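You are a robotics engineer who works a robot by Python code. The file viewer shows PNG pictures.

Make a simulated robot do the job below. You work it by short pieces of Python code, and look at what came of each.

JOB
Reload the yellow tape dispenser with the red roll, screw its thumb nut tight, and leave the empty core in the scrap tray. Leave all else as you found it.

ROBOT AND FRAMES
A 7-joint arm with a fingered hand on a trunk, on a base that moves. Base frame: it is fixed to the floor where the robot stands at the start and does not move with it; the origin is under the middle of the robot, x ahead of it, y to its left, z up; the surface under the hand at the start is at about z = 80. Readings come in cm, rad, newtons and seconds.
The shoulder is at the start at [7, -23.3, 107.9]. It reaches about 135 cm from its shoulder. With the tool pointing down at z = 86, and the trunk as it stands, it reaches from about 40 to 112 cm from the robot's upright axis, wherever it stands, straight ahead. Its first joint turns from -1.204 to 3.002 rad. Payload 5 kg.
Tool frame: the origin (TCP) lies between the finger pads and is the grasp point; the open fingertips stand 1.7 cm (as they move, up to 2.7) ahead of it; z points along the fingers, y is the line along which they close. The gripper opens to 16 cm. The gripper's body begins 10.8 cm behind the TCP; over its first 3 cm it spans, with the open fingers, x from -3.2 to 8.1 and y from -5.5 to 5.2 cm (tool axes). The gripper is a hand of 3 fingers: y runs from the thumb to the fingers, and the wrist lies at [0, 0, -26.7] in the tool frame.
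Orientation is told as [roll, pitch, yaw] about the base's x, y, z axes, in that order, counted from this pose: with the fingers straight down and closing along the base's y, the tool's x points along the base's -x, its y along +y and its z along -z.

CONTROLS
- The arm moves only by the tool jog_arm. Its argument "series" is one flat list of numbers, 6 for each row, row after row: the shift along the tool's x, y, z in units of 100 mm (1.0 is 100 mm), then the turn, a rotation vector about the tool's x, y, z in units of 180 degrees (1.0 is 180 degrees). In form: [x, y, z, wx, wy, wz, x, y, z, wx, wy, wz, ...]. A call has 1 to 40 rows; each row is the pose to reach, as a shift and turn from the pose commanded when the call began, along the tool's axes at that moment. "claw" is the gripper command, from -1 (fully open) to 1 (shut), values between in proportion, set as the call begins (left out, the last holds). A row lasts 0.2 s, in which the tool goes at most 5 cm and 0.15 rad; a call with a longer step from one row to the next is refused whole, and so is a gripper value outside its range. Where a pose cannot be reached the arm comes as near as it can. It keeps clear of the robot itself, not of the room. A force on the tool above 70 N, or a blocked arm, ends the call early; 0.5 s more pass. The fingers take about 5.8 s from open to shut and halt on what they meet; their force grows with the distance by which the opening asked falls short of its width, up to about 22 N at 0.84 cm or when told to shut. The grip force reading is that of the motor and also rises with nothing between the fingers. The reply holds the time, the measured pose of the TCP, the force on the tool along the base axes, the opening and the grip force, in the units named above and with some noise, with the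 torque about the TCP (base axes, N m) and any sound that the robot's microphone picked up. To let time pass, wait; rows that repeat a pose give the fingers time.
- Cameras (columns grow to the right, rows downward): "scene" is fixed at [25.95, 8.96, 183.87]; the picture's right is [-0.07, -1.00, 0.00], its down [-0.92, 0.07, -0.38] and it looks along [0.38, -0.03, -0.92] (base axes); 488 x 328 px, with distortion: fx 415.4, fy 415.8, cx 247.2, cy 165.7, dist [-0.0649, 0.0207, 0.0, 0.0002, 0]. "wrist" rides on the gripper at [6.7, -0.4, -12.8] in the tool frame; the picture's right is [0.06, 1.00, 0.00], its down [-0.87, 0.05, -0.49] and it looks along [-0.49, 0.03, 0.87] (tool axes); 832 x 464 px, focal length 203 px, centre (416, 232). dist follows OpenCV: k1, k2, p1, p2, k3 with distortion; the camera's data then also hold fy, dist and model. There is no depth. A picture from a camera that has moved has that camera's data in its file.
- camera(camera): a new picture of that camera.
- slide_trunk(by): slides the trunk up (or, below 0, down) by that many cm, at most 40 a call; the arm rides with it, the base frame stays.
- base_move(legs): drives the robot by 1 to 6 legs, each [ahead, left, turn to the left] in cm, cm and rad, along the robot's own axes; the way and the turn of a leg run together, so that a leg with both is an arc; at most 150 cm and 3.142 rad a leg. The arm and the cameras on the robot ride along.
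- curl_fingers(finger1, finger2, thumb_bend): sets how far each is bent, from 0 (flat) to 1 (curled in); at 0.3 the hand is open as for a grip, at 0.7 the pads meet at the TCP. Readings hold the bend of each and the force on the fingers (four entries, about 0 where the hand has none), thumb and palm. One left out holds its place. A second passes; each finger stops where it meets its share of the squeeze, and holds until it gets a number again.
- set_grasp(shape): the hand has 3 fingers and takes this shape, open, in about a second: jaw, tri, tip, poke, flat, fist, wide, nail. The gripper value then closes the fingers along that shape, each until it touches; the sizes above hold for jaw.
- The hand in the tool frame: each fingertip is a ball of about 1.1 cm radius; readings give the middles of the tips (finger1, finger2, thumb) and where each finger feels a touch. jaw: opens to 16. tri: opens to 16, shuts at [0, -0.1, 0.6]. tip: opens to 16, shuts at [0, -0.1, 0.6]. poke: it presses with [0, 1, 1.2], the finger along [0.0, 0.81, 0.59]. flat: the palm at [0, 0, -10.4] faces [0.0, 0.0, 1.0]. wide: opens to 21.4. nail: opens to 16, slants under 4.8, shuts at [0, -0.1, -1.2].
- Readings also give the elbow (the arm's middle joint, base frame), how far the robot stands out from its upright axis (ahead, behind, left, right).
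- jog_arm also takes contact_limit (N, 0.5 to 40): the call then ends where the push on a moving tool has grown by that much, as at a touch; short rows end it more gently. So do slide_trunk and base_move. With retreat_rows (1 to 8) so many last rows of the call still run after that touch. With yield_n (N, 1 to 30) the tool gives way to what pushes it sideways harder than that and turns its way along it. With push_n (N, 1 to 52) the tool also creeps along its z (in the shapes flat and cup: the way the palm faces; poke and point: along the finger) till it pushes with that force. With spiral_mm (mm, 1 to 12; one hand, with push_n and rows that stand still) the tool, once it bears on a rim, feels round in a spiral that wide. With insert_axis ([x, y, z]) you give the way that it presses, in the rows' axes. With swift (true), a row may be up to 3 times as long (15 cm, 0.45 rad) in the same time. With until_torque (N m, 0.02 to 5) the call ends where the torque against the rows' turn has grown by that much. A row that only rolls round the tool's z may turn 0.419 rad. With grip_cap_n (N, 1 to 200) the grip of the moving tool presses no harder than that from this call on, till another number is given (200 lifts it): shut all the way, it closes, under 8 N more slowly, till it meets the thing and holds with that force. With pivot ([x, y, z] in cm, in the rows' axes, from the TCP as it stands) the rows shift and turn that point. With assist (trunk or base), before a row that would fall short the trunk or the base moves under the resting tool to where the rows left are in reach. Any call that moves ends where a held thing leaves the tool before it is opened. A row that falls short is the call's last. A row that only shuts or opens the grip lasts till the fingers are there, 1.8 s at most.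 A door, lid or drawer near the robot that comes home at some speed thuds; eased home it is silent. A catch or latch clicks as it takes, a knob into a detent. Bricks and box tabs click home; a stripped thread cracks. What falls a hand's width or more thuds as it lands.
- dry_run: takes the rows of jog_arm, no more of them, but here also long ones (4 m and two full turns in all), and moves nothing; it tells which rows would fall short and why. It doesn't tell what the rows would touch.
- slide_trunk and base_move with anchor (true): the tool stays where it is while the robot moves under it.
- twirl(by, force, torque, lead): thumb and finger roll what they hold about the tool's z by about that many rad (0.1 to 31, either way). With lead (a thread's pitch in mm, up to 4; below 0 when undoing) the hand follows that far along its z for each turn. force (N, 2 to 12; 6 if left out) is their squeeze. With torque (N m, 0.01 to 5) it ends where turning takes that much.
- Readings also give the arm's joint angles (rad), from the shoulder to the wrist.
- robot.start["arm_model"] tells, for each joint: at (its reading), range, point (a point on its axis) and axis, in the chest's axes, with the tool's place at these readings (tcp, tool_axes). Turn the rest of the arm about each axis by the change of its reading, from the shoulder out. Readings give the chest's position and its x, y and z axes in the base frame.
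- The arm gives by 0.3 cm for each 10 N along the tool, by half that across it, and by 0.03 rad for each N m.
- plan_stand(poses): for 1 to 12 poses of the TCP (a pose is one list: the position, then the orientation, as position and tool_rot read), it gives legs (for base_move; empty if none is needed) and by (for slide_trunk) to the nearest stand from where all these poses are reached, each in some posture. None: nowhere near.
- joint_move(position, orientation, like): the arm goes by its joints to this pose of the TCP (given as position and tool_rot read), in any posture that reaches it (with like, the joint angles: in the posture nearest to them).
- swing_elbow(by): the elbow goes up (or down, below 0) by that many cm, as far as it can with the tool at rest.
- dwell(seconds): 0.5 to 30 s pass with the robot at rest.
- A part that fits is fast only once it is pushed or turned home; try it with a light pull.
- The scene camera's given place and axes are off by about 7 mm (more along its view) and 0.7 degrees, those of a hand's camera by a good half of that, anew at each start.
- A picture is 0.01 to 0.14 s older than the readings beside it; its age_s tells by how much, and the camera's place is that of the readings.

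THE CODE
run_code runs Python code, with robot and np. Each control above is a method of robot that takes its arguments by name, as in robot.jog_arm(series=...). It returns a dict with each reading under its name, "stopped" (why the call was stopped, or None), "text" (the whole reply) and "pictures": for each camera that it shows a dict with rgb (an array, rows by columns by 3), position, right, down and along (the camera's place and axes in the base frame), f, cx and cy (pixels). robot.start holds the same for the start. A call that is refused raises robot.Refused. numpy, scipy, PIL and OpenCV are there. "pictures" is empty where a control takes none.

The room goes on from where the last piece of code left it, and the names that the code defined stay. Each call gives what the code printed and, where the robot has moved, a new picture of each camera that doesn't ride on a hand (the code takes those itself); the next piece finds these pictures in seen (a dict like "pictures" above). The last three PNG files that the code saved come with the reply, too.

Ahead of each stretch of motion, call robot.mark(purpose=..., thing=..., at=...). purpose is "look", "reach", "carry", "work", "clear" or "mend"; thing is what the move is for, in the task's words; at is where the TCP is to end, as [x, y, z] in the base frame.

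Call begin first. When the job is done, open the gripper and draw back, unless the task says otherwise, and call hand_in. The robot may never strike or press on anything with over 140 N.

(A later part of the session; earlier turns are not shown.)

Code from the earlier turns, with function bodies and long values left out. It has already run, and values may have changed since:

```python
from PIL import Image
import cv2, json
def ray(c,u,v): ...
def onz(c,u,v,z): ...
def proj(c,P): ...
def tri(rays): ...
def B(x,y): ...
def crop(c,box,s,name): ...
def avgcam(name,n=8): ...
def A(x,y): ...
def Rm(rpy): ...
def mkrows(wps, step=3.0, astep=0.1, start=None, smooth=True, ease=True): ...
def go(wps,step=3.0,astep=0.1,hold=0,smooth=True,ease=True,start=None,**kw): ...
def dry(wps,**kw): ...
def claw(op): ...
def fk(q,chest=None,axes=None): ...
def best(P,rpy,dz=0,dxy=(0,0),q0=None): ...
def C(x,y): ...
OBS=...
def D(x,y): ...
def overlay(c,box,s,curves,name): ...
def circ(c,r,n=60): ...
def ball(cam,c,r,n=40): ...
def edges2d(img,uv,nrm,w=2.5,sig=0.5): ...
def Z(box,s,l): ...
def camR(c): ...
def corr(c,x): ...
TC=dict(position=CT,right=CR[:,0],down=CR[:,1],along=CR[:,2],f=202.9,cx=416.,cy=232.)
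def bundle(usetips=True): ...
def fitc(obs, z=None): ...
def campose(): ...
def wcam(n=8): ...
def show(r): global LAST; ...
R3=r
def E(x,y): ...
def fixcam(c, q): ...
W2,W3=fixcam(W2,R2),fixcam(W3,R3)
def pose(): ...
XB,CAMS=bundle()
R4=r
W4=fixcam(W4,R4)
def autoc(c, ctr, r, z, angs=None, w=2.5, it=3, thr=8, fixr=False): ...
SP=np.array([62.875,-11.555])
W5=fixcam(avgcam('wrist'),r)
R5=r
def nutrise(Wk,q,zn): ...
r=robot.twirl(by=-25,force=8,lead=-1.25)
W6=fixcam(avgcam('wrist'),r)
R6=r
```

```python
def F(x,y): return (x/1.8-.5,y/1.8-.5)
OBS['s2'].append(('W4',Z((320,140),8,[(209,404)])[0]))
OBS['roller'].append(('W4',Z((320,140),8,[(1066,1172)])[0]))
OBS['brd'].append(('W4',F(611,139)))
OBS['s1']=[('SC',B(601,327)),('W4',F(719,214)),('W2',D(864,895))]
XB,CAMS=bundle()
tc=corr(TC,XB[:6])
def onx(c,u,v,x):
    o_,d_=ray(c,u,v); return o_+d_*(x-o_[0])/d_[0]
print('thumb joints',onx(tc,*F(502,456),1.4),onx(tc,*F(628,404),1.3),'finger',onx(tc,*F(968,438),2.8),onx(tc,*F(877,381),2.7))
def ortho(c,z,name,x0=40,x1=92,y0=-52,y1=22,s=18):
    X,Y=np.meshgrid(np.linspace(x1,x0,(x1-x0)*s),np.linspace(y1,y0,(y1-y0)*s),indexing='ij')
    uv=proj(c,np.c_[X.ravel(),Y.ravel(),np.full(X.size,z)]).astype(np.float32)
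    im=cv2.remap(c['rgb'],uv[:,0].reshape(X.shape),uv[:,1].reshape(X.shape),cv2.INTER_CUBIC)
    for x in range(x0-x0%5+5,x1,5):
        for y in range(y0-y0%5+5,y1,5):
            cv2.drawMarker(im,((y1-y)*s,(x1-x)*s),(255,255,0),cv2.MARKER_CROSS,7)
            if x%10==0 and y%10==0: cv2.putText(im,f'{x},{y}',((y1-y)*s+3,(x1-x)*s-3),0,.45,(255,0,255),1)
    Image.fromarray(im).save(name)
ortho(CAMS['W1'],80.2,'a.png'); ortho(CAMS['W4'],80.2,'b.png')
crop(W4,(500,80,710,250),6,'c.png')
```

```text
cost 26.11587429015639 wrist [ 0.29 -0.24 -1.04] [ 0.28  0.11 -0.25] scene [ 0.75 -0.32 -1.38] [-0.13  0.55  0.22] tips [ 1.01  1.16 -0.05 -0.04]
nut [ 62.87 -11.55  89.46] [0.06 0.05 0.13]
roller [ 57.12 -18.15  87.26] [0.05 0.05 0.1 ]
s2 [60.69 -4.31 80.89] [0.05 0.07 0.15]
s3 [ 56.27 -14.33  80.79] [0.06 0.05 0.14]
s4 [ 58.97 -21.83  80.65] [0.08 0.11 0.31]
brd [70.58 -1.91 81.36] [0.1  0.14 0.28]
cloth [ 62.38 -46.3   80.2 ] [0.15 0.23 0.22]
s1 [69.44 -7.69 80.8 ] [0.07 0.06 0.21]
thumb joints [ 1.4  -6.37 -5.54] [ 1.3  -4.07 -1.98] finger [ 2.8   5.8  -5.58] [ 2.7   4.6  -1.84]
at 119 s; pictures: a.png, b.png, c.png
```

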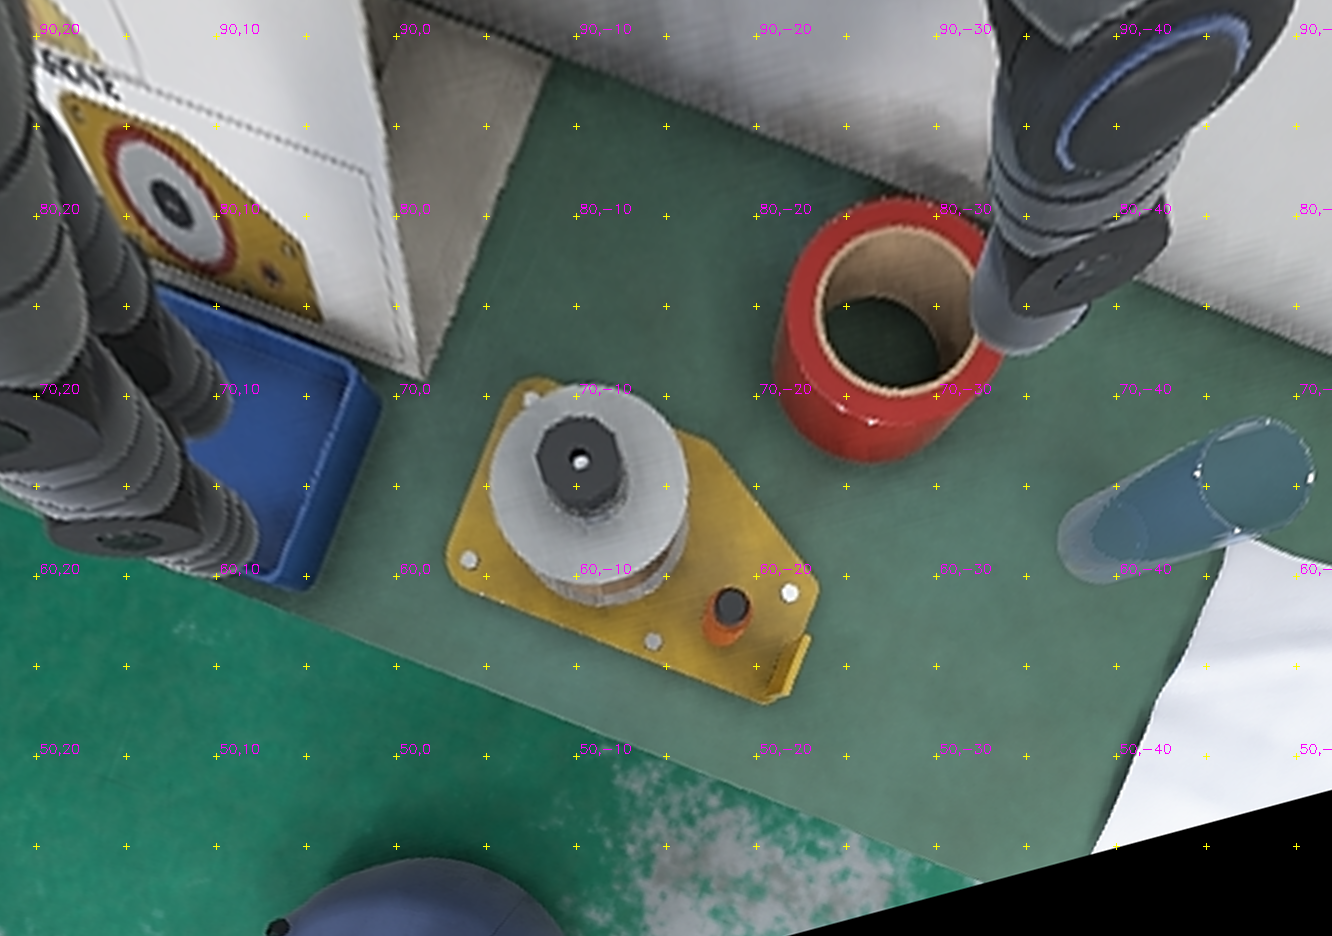

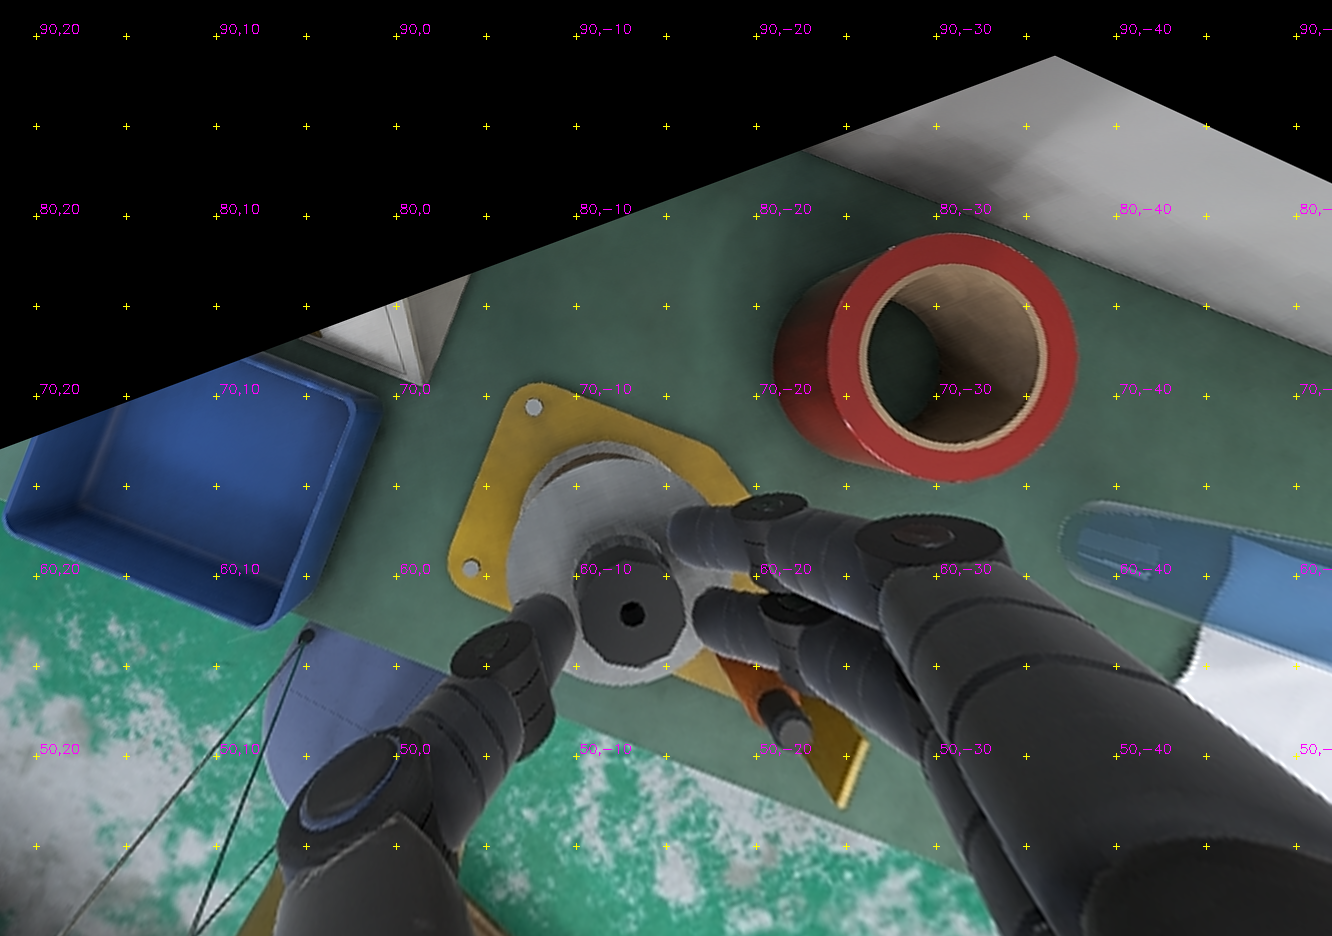

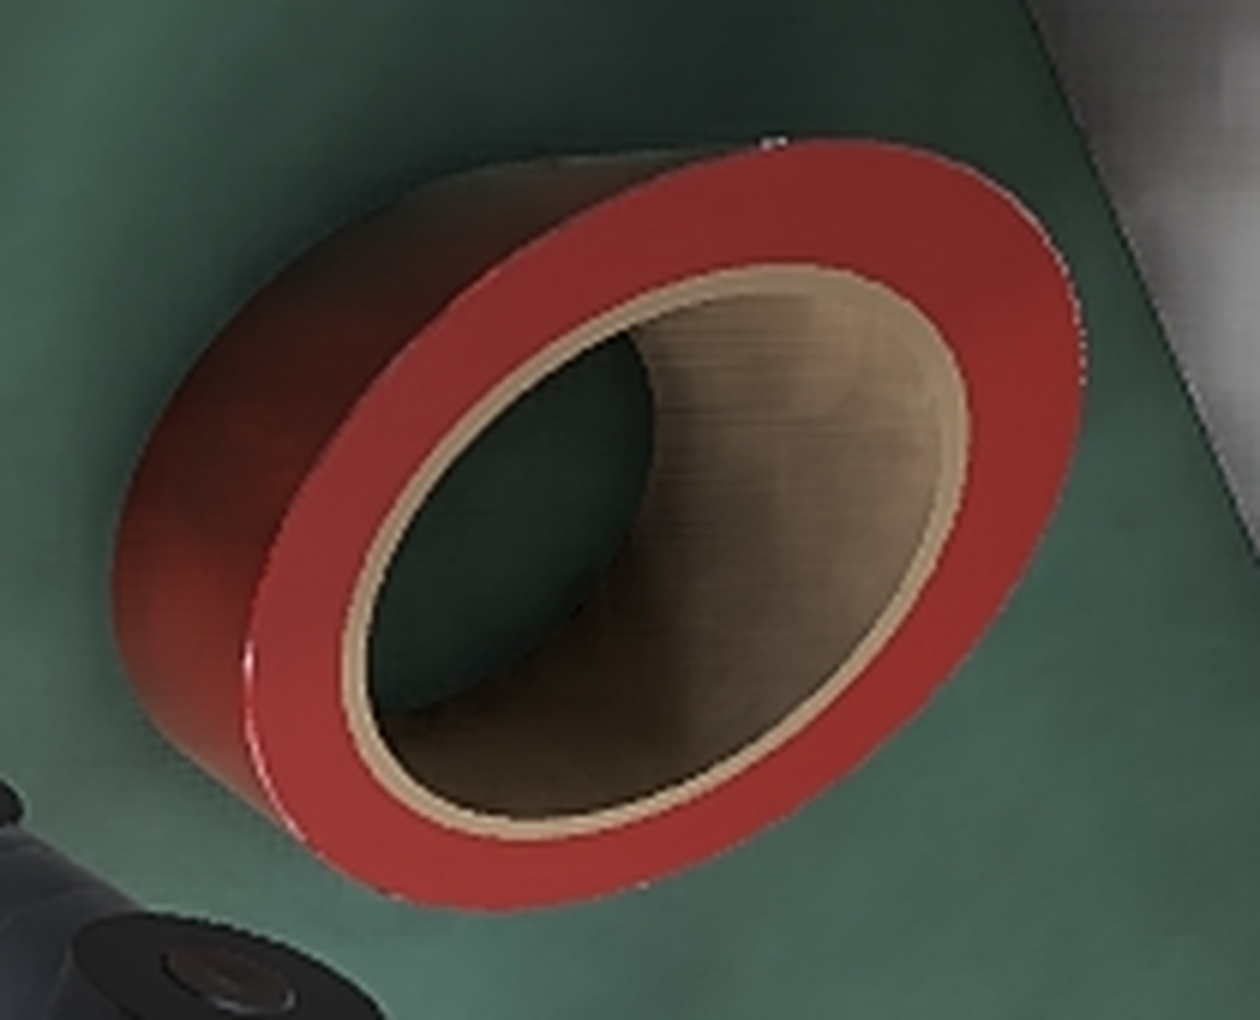

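```python
NP=np.array([60.0,-30.3]); O1=[0,0,1.22]
robot.mark(purpose='carry',thing='thumb nut',at=[*NP,82.0])
wp=[([62.88,-11.53,93.5],[0,0,-2.75]),([*NP,93.0],[0,0,1.3]),([*NP,88],O1),([*NP,83.3],O1)]
dry(wp,step=2.2,astep=.14,smooth=2.0)
r=go(wp,step=2.2,astep=.14,smooth=2.0)
W7=fixcam(avgcam('wrist'),r); R7=r
crop(W7,(0,0,832,464),1.8,'a.png'); crop(W7,(320,140,520,290),8,'b.png')
```

```text
every row is in reach
fingertips at the last pose, as now bent (base frame): [[57.6, -31.0, 82.7], [58.6, -28.2, 82.7], [62.6, -31.2, 83.0]]
clock: 124.0
position: [60.17, -30.39, 83.41]
tool_rot: [0.002, 0.003, 1.224]
ft_force: [-0.2, -0.8, 0.3]
ft_torque: [0.01, 0.01, 0.02]
opening: 2.6
grasp_force: 22.3
shape: tip
bend: [0.66, 0.66, 0.62]
finger forces: [9.3, 9.7, 0.0, 0.0, 19.2, 0.0]
fingertips: [[1.5, 2.01, 0.53], [-1.48, 2.03, 0.59], [0.11, -2.62, 0.32]]
touch: [[1.13, 1.34, 0.6], [-0.97, 1.46, 0.53], [-0.02, -1.71, 0.41]]
joint angles: [0.117, 2.1, -0.358, 2.072, -1.126, 0.349, -0.576]
joints allow a turn about the tool's z of: [3.491, -2.443]
  by camera: [ 60.31 -30.41  83.37] [0.0003, 0.0031, 1.2231]
at 124 s; pictures: scene, a.png, b.png
```

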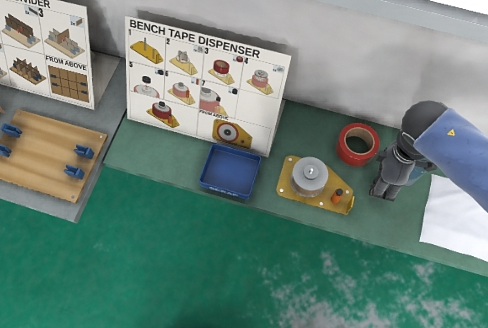

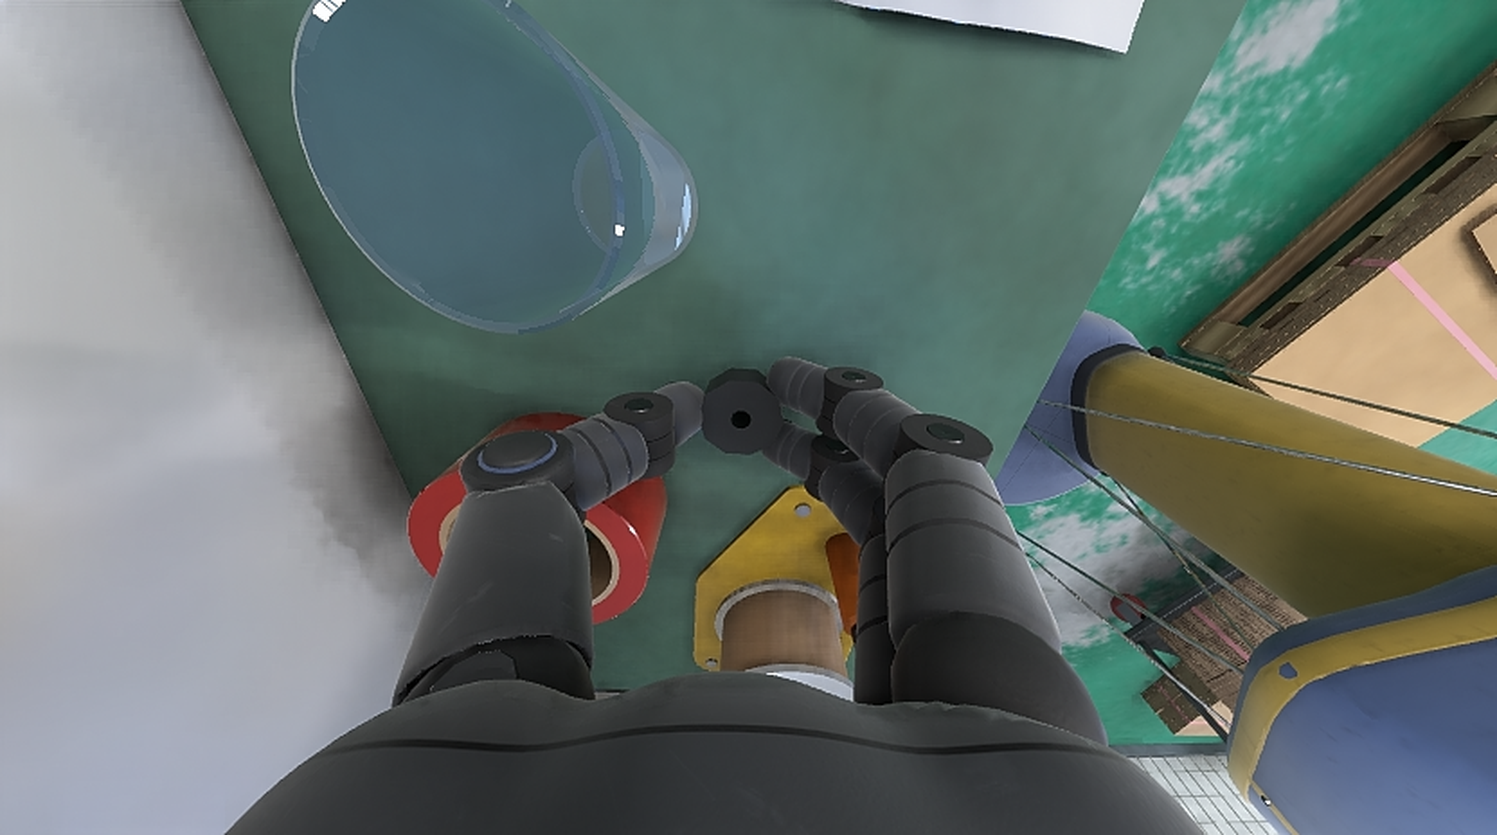

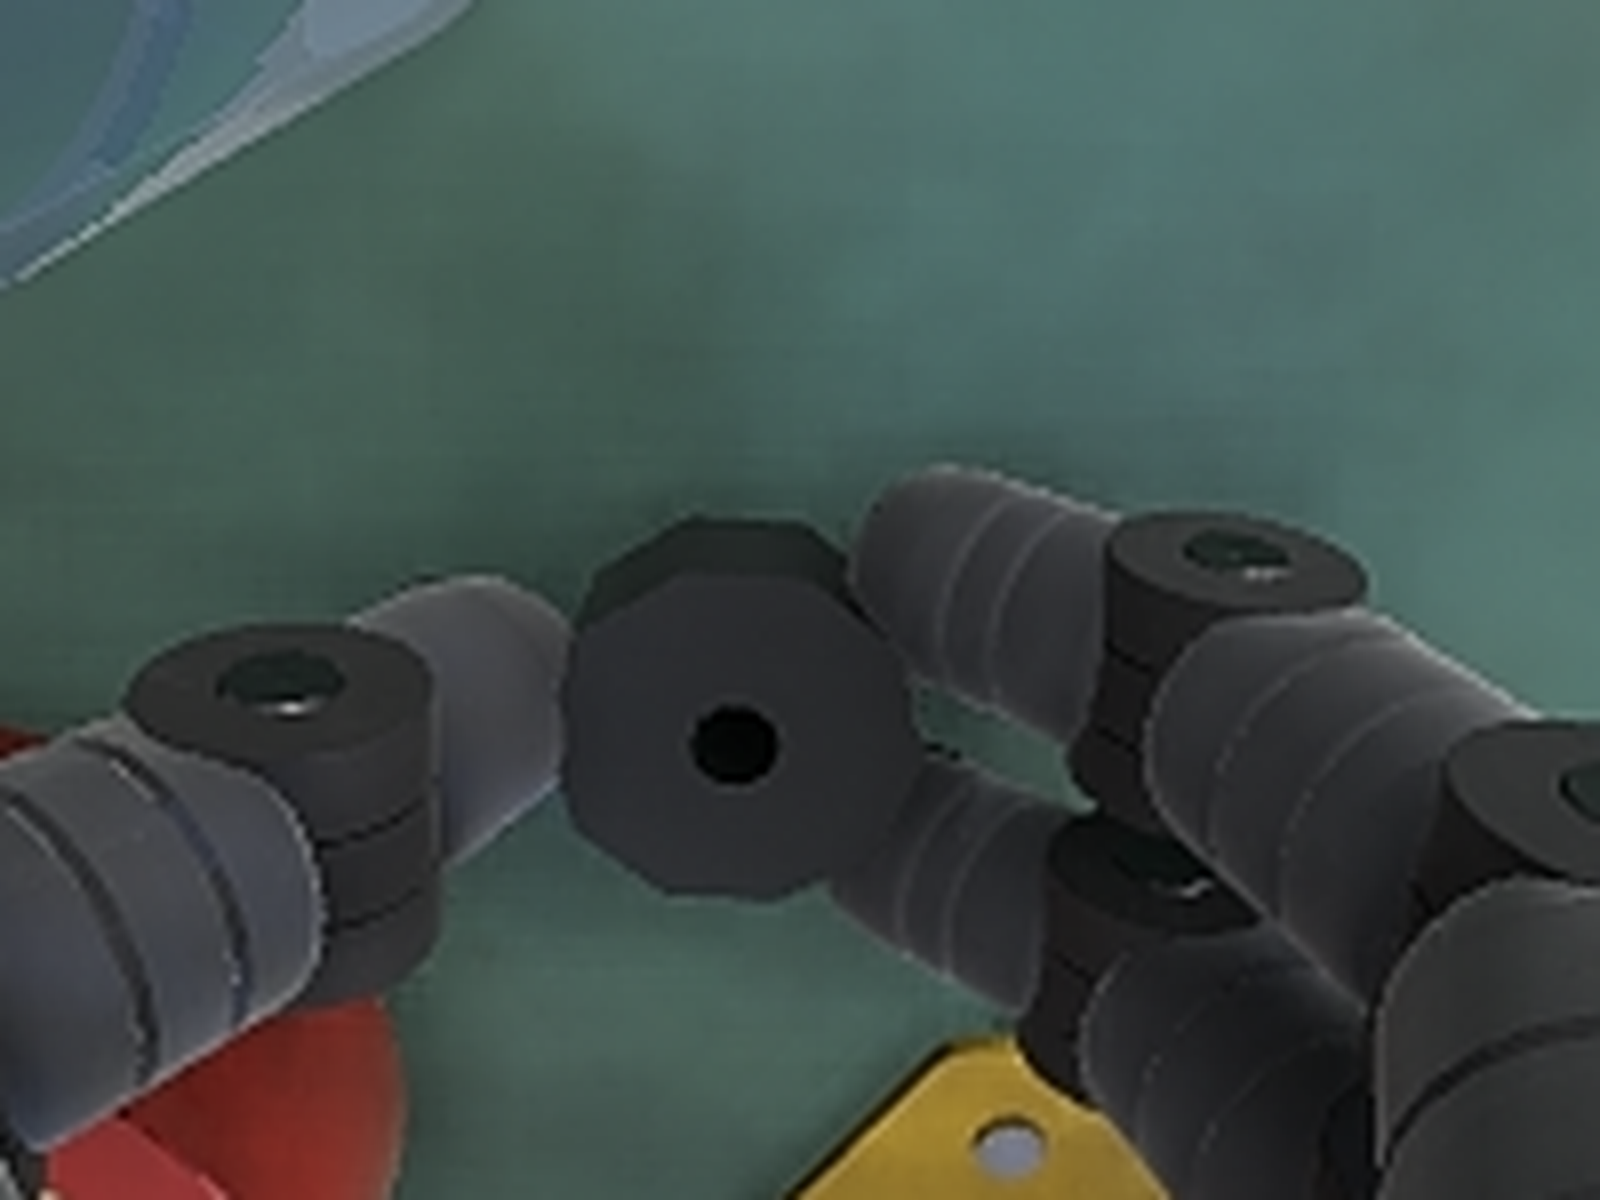

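```python
c7=corr(W7,XB[:6])
print(fitc([(c7,[F(*q) for q in [(293,80),(320,185),(400,290),(500,333),(580,305),(620,230),(610,130),(560,55),(305,10)]]),(CAMS['W1'],[F(*q) for q in [(346,260),(372,234),(410,262),(420,290),(395,305),(360,290)]])]))
print('roll inner',fitc([(CAMS['W4'],Z((500,80),6,[(368,665),(540,817),(942,430),(780,294),(520,395),(810,690)])),(CAMS['W1'],[C(*q) for q in [(270,630),(420,760),(320,858),(190,780),(380,680)]])]))
print('roll outer',fitc([(CAMS['W4'],Z((500,80),6,[(247,680),(490,912),(1087,360),(850,140),(500,265),(900,730)])),(CAMS['W1'],[C(*q) for q in [(260,570),(480,760),(330,903),(405,627)]])]))
```

```text
(array([ 61.88, -39.03,   2.31,  90.34]), 0.065)
roll inner (array([ 71.72, -26.24,   3.68,  85.16]), 0.073)
roll outer (array([ 71.71, -26.31,   5.44,  85.12]), 0.025)
at 124 s; pictures: none, as the robot has not moved
```

```python
r=go([([60.0,-30.3,81.5],O1)],step=0.25,ease=False,contact_limit=2.5)
W8=fixcam(avgcam('wrist'),r); R8=r
crop(W8,(320,140,520,290),8,'b.png')
```

```text
clock: 126.2
position: [59.9, -30.3, 81.77]
tool_rot: [-0.006, 0.001, 1.215]
ft_force: [0.4, 0.3, -0.5]
ft_torque: [0.0, 0.0, -0.01]
opening: 2.61
grasp_force: 21.5
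shape: tip
bend: [0.66, 0.66, 0.62]
finger forces: [9.8, 10.3, 0.0, 0.1, 20.1, 0.0]
fingertips: [[1.5, 2.01, 0.53], [-1.48, 2.03, 0.59], [0.11, -2.62, 0.32]]
touch: [[1.16, 1.37, 0.66], [-1.18, 1.15, 0.55], [0.02, -1.69, 0.41]]
joint angles: [0.124, 2.082, -0.38, 2.084, -1.112, 0.316, -0.56]
joints allow a turn about the tool's z of: [3.491, -2.443]
stopped in row 8: the force on the tool changed by as much as was asked; the commanded pose now lies on the row's line, as far along as the tool got
  by camera: [ 59.99 -30.15  81.88] [-0.0069, -0.0012, 1.2155]
at 126 s; pictures: scene, b.png
```

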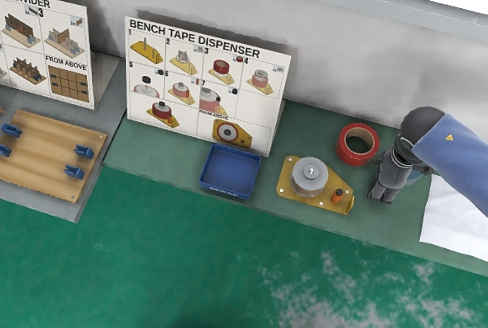

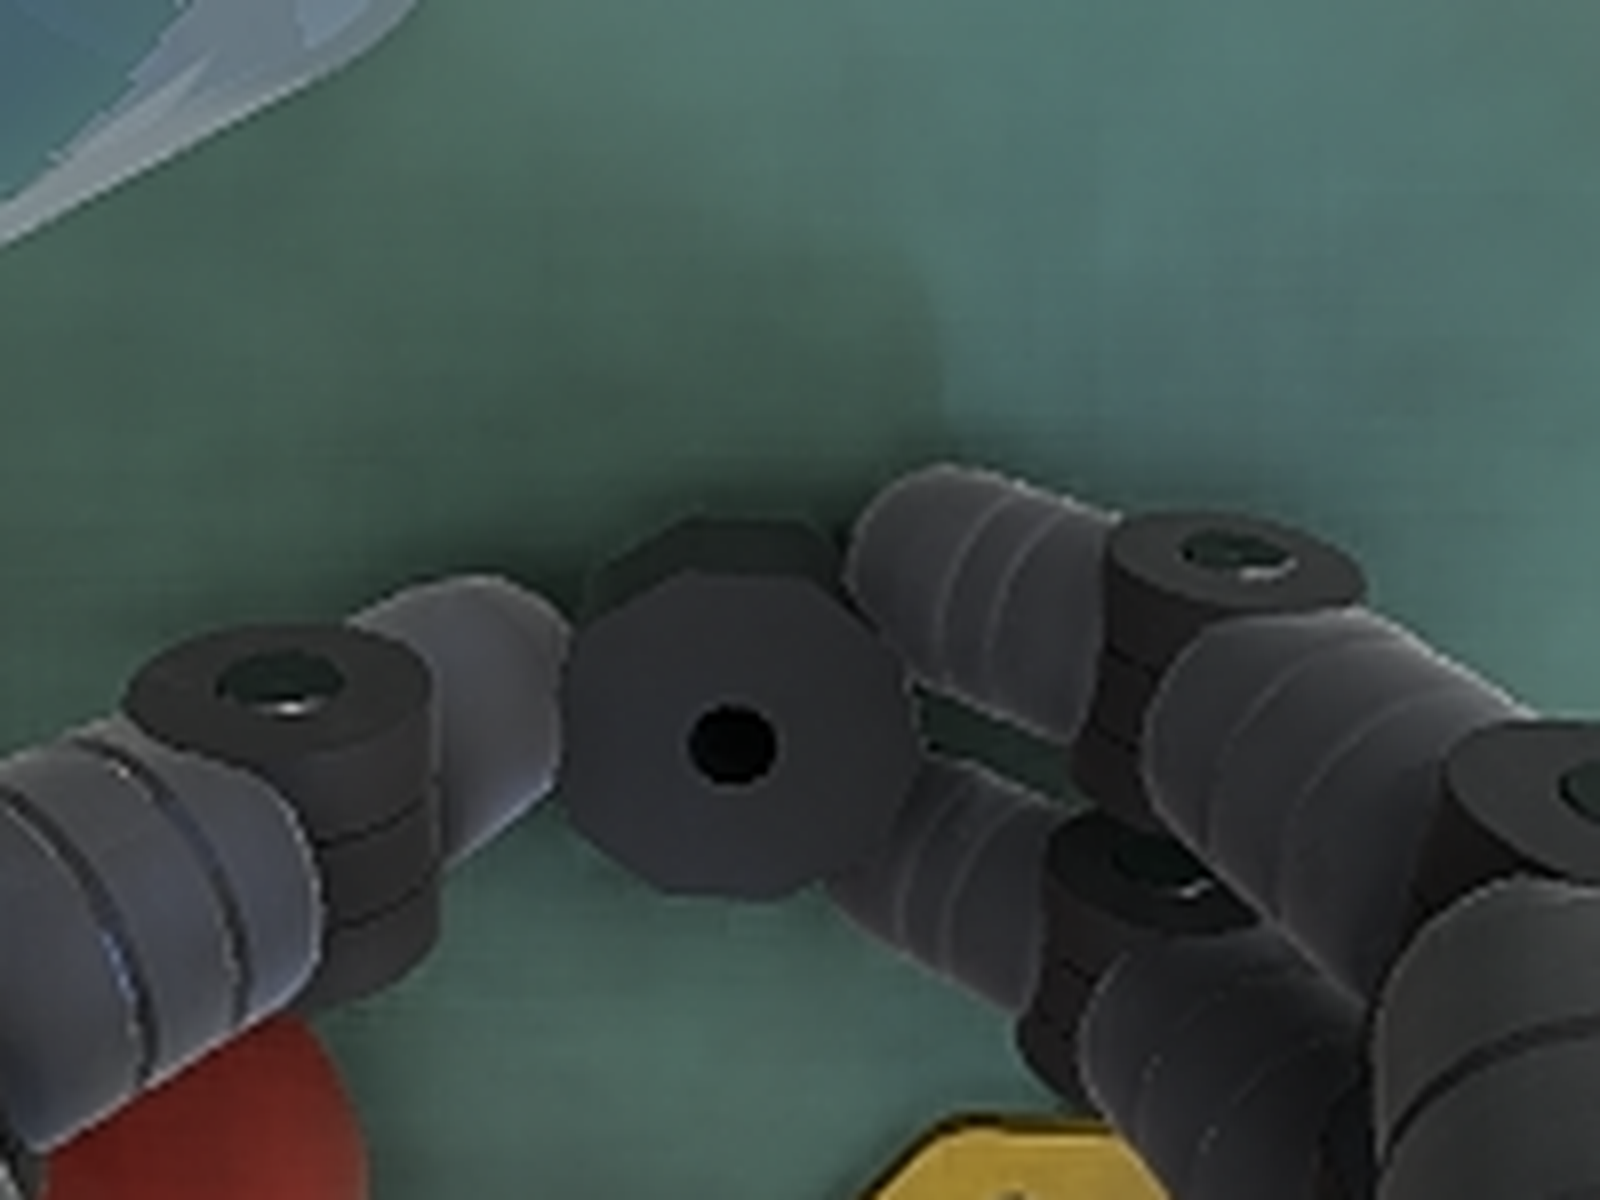

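```python
def grip(op=None,n=1,**kw):
    r=robot.jog_arm(series=[0.]*6*n,claw=1.0 if op is None else claw(op),**kw); show(r); return r
robot.mark(purpose='clear',thing='thumb nut',at=[*NP,81.8])
r=grip(5.0)
W9=fixcam(avgcam('wrist'),r); R9=r
crop(W9,(320,140,520,290),8,'b.png')
for Wk in (W6,W8,W9):
    t=dict(corr(TC,XB[:6]),rgb=Wk['rgb']); print(autoc(t,[0,0],.41,-.35,w=3.5)[0])
S2=avgcam('scene'); crop(S2,(270,140,370,220),12,'a.png')
crop(W9,(370,300,490,400),10,'c.png')
```

```text
clock: 127.5
position: [59.9, -30.3, 81.81]
tool_rot: [-0.006, 0.001, 1.215]
ft_force: [0.1, 0.5, 0.8]
mean force: [0.08, -0.05, 0.35]
ft_torque: [0.02, 0.02, 0.02]
opening: 5.09
grasp_force: 0.1
shape: tip
bend: [0.58, 0.57, 0.57]
finger forces: [0.1, 0.4, 0.0, 0.0, 0.0, 0.0]
fingertips: [[1.53, 3.54, 0.63], [-1.58, 3.69, 0.62], [0.01, -3.65, 0.52]]
touch: [-, [-1.55, 3.49, 1.8], -]
joint angles: [0.124, 2.082, -0.379, 2.084, -1.112, 0.316, -0.56]
joints allow a turn about the tool's z of: [3.491, -2.443]
  by camera: [ 59.99 -30.14  81.91] [-0.0068, -0.0013, 1.2154] 

[ 0.02 -0.01  0.41]
[-0.   -0.02  0.41]
[ 0.05 -0.05  0.4 ]
at 127 s; pictures: scene, b.png, a.png, c.png
```

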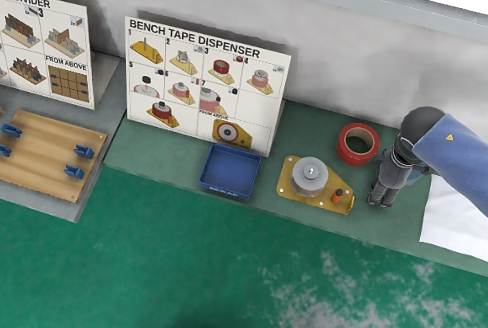

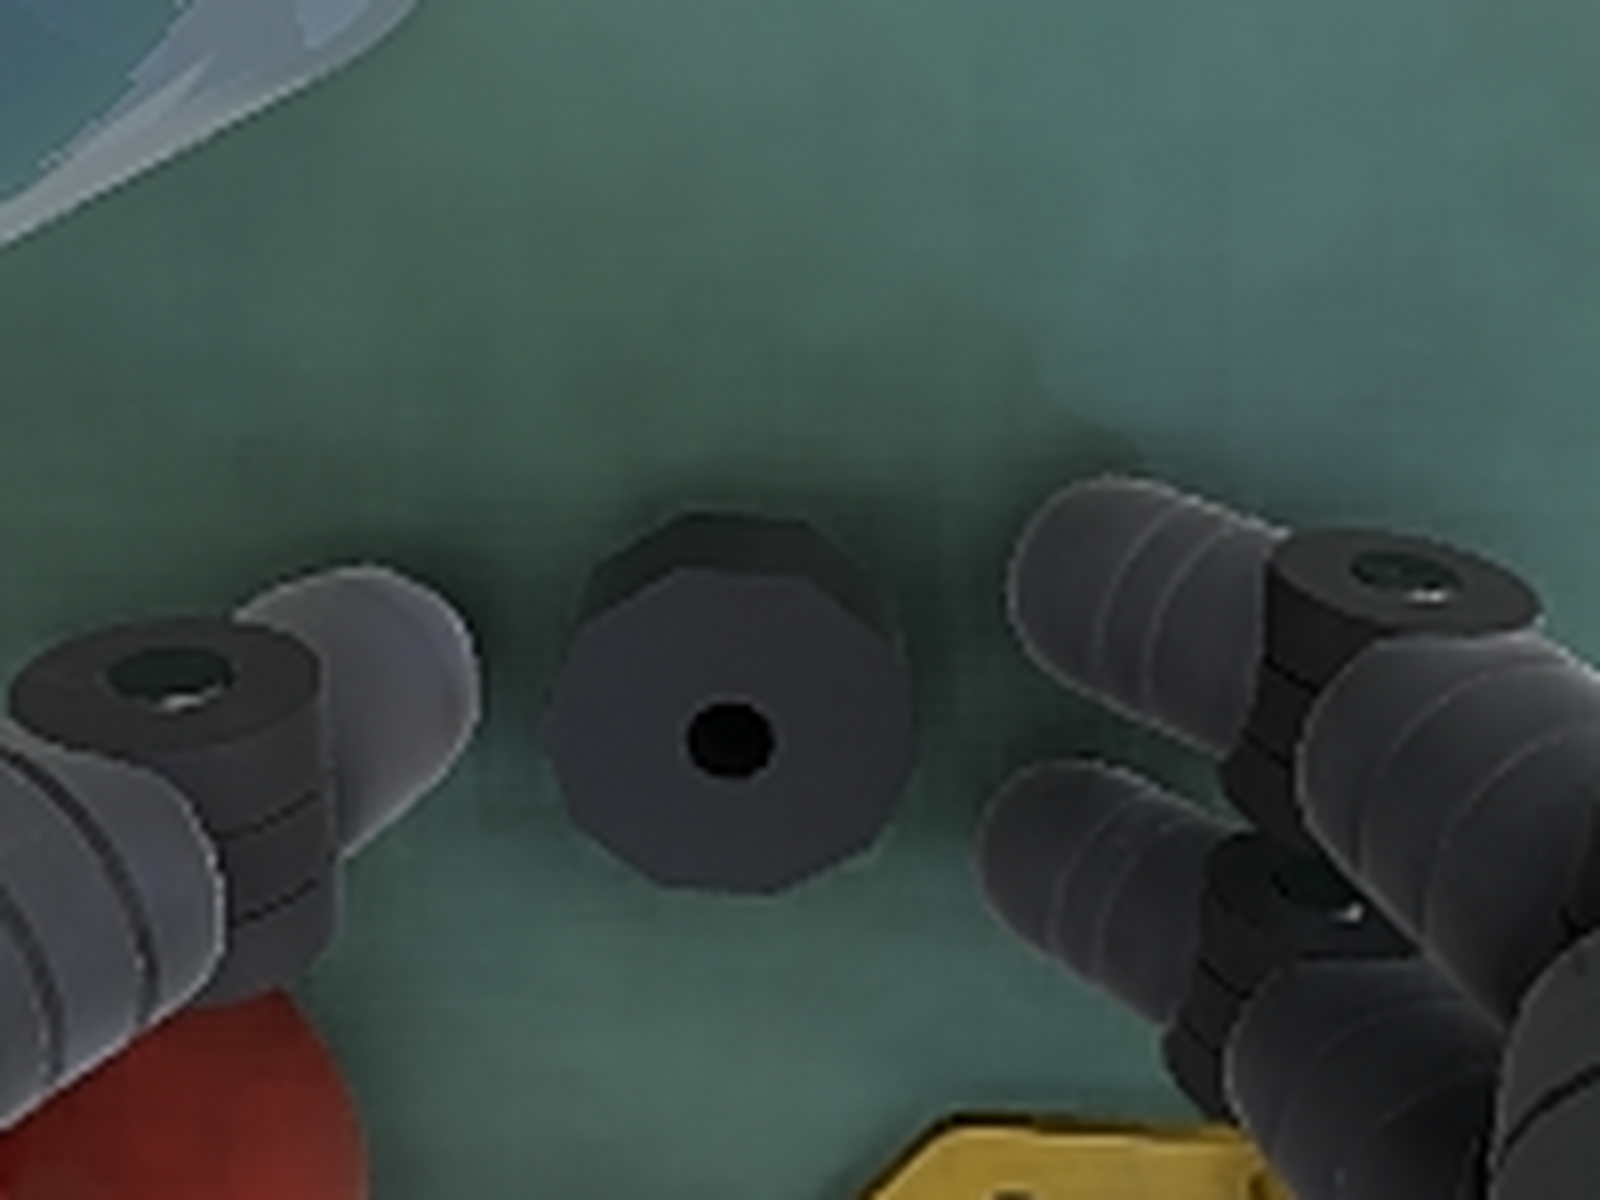

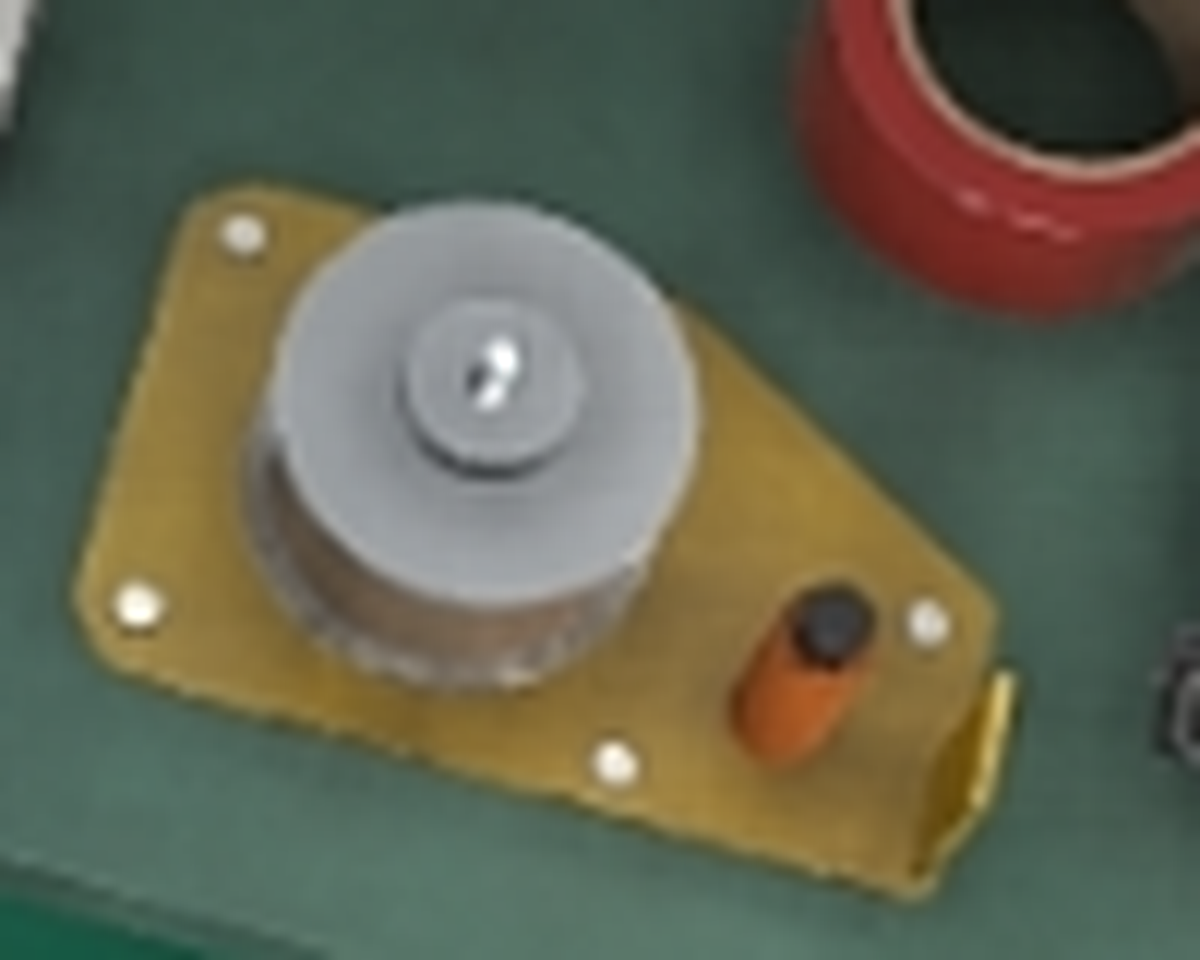

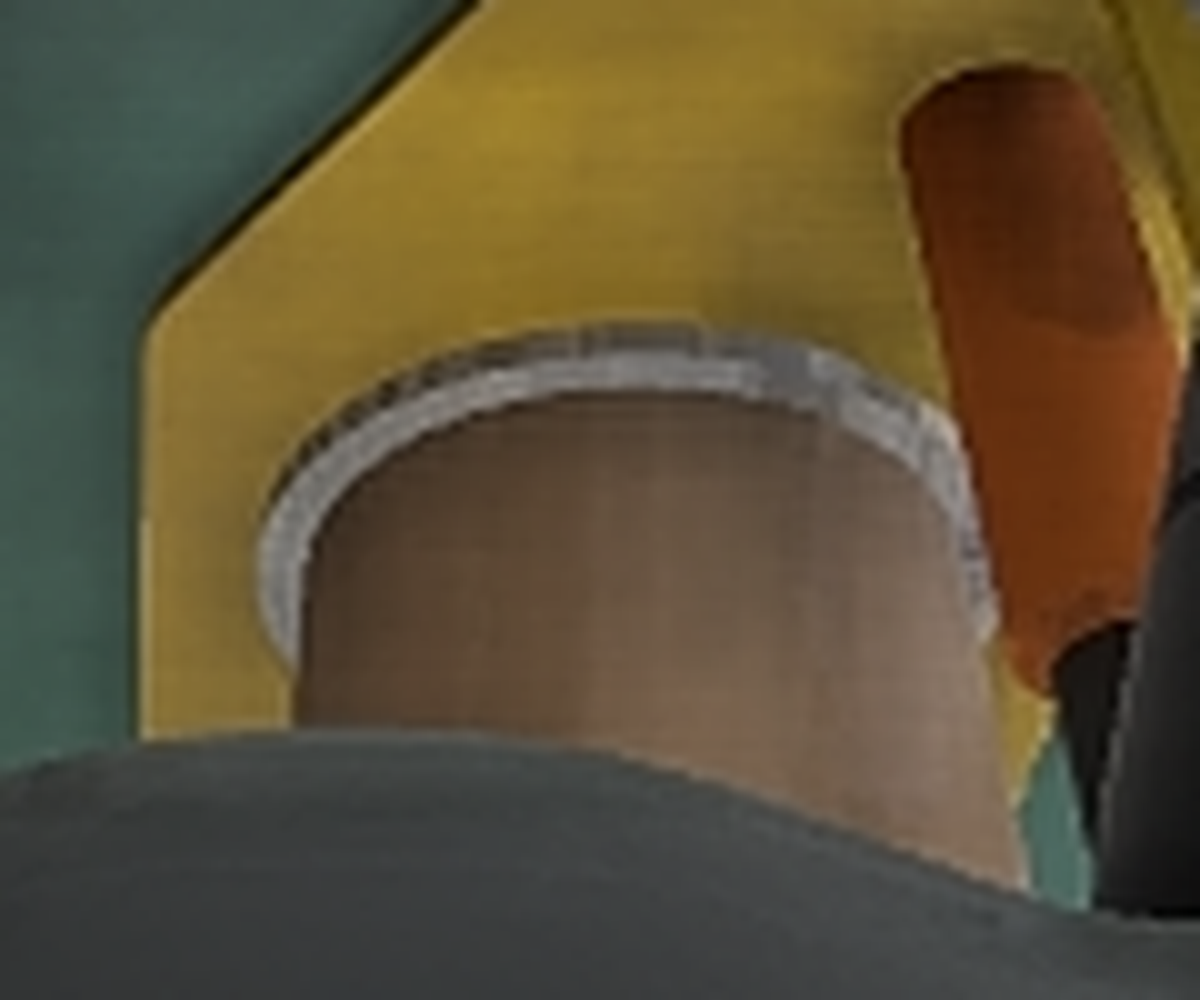

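```python
NUTPOSE=pose()
O=[0,0,0.35]
robot.mark(purpose='reach',thing='retaining disc of the tape dispenser',at=[*SP,88.2])
r=go([([*NP,92.5],[0,0,1.15]),([*SP,93.5],O),([*SP,88.8],O)],step=2.5,astep=.14,smooth=2.5,claw=claw(5.6))
W10=fixcam(avgcam('wrist'),r); R10=r
c=corr(W10,XB[:6]); x,e,n=autoc(c,SP,4.59,86.4,w=3.5); print(x,n)
cur=[circ([*x[:2],86.4],4.59),circ([*x[:2],87.6],1.9),circ([*x[:2],86.4],1.9),circ([*x[:2],88.7],.4,20)]
overlay(c,(340,130,490,270),8,cur,'a.png'); crop(W10,(370,170,460,250),14,'b.png')
```

```text
clock: 130.9
position: [62.69, -11.46, 88.78]
tool_rot: [0.002, 0.001, 0.355]
ft_force: [0.4, 0.1, -0.1]
ft_torque: [0.02, 0.0, -0.01]
opening: 5.64
grasp_force: 0.0
shape: tip
bend: [0.56, 0.56, 0.56]
finger forces: [0.0, 0.0, 0.0, 0.1, 0.1, 0.0]
fingertips: [[1.51, 3.83, 0.67], [-1.45, 3.93, 0.62], [0.0, -4.03, 0.46]]
joint angles: [-0.195, 2.183, 0.162, 2.215, -1.129, 0.424, 0.693]
joints allow a turn about the tool's z of: [2.269, -3.665]
  by camera: [ 62.79 -11.43  88.89] [0.0025, 0.0004, 0.3559] 

[ 62.9  -11.6    4.58] 96
at 131 s; pictures: scene, a.png, b.png
```

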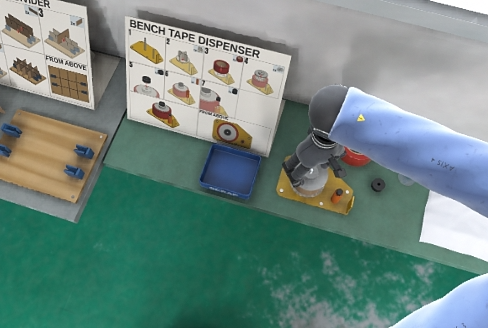

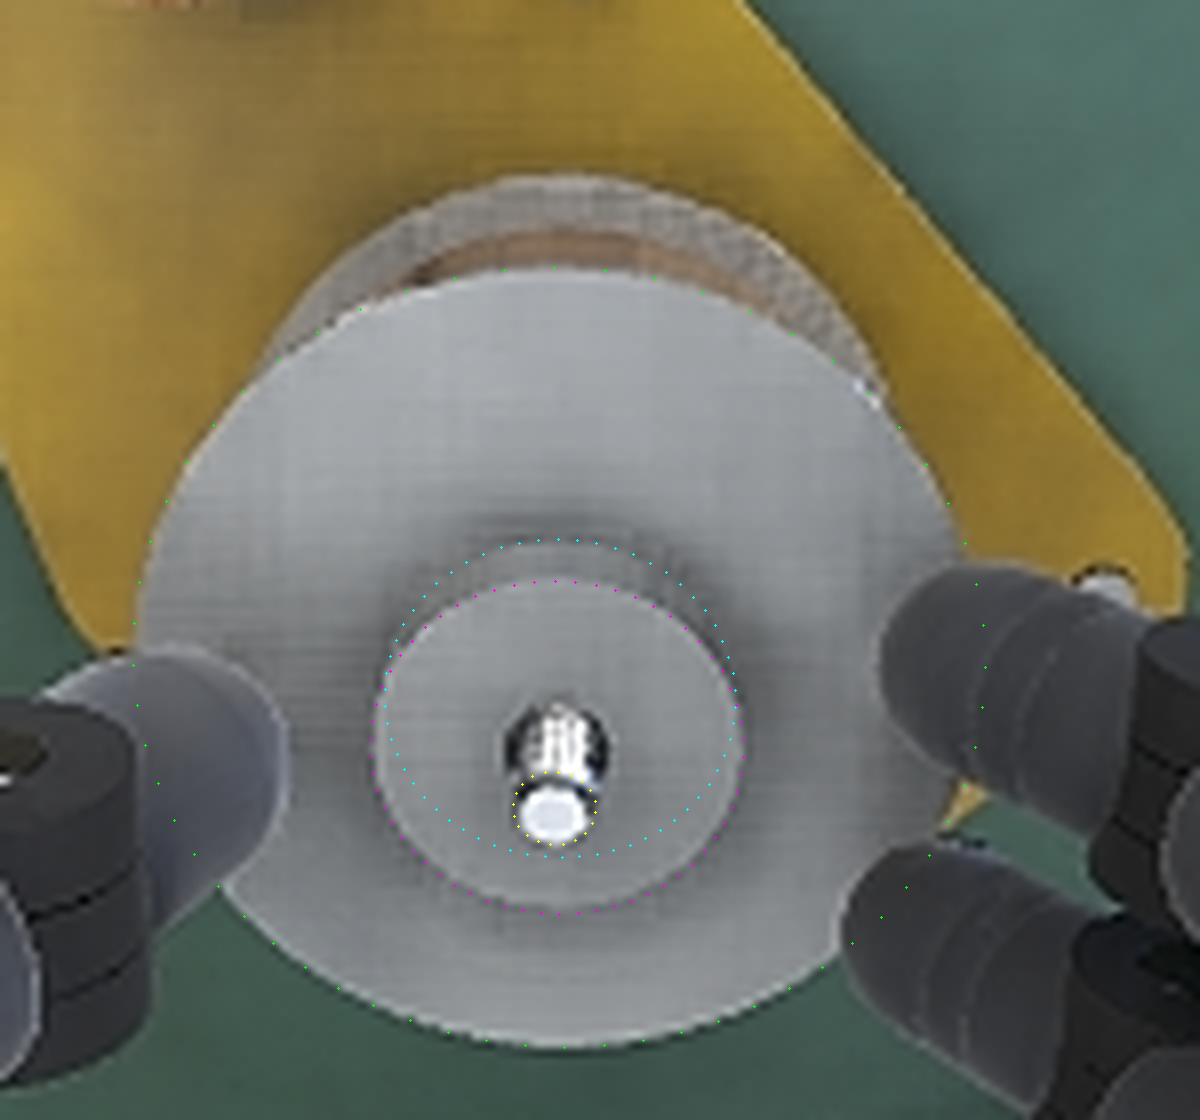

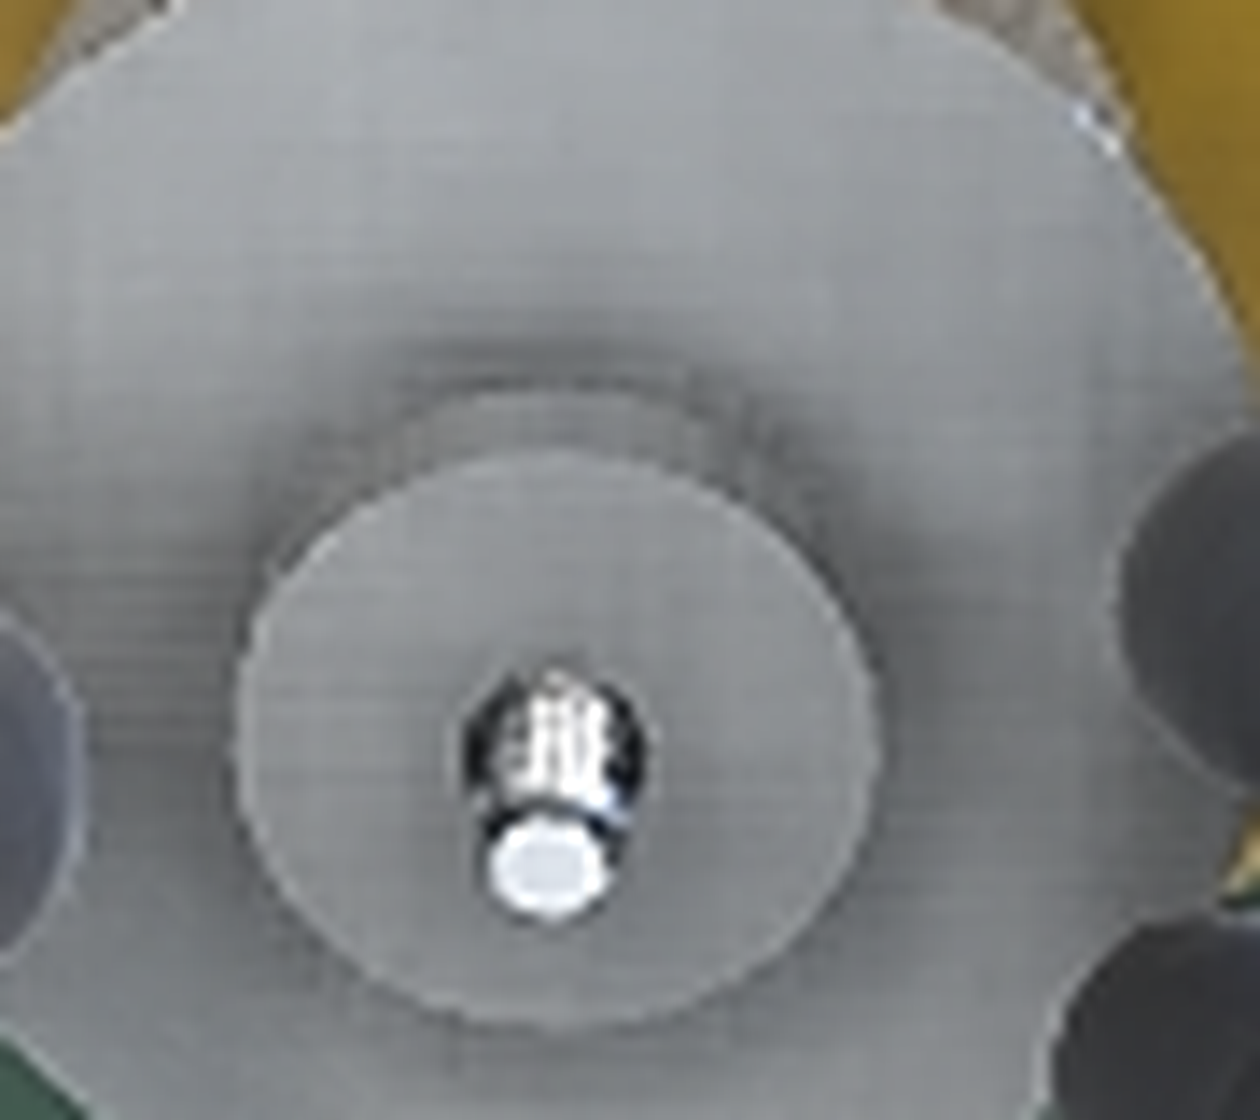

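```python
r=go([([62.89,-11.58,88.4],O),([62.89,-11.58,87.8],O)],step=0.2,ease=False,smooth=False,contact_limit=2.0)
r=grip(None,grip_cap_n=10)
W11=fixcam(avgcam('wrist'),r); R11=r
crop(W11,(340,130,490,270),8,'a.png')
def tcam(Wk): return dict(corr(TC,XB[:6]),rgb=Wk['rgb'])
print(autoc(tcam(W11),[0,0],4.59,1.72,w=3.5)[::2])
```

```text
clock: 132.7
position: [62.98, -11.61, 87.92]
tool_rot: [0.006, 0.0, 0.35]
ft_force: [-0.9, 0.6, 2.1]
ft_torque: [0.03, 0.02, -0.01]
opening: 5.63
grasp_force: 0.0
shape: tip
bend: [0.56, 0.56, 0.56]
finger forces: [1.5, 0.0, 0.0, 0.1, 0.3, 0.1]
fingertips: [[1.51, 3.83, 0.67], [-1.45, 3.93, 0.62], [0.0, -4.03, 0.46]]
touch: [[1.34, 3.72, 1.86], -, -]
joint angles: [-0.211, 2.178, 0.159, 2.21, -1.122, 0.412, 0.696]
joints allow a turn about the tool's z of: [2.269, -3.665]
stopped in row 6: the force on the tool changed by as much as was asked; the commanded pose now lies on the row's line, as far along as the tool got
  by camera: [ 63.09 -11.5   87.96] [0.0063, 0.0011, 0.3505] 

clock: 135.2
position: [62.89, -11.51, 87.95]
tool_rot: [0.007, 0.001, 0.349]
ft_force: [-1.9, 6.8, 1.0]
mean force: [-0.38, 1.84, 1.99]
ft_torque: [0.07, 0.02, -0.01]
opening: 3.23
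grasp_force: 10.1
shape: tip
bend: [0.65, 0.65, 0.59]
finger forces: [4.7, 6.1, 0.0, 0.0, 2.4, 0.0]
fingertips: [[1.53, 2.15, 0.61], [-1.51, 1.99, 0.58], [0.06, -3.04, 0.32]]
touch: [[0.99, 1.52, 0.86], [-1.32, 1.38, 0.88], [0.2, -2.05, 0.67]]
joint angles: [-0.211, 2.176, 0.159, 2.211, -1.121, 0.412, 0.696]
joints allow a turn about the tool's z of: [2.269, -3.665]
  by camera: [ 62.97 -11.36  88.08] [0.0068, 0.0015, 0.3486] 

(array([ 0.08, -0.18,  4.62]), 82)
at 135 s; pictures: scene, a.png
```

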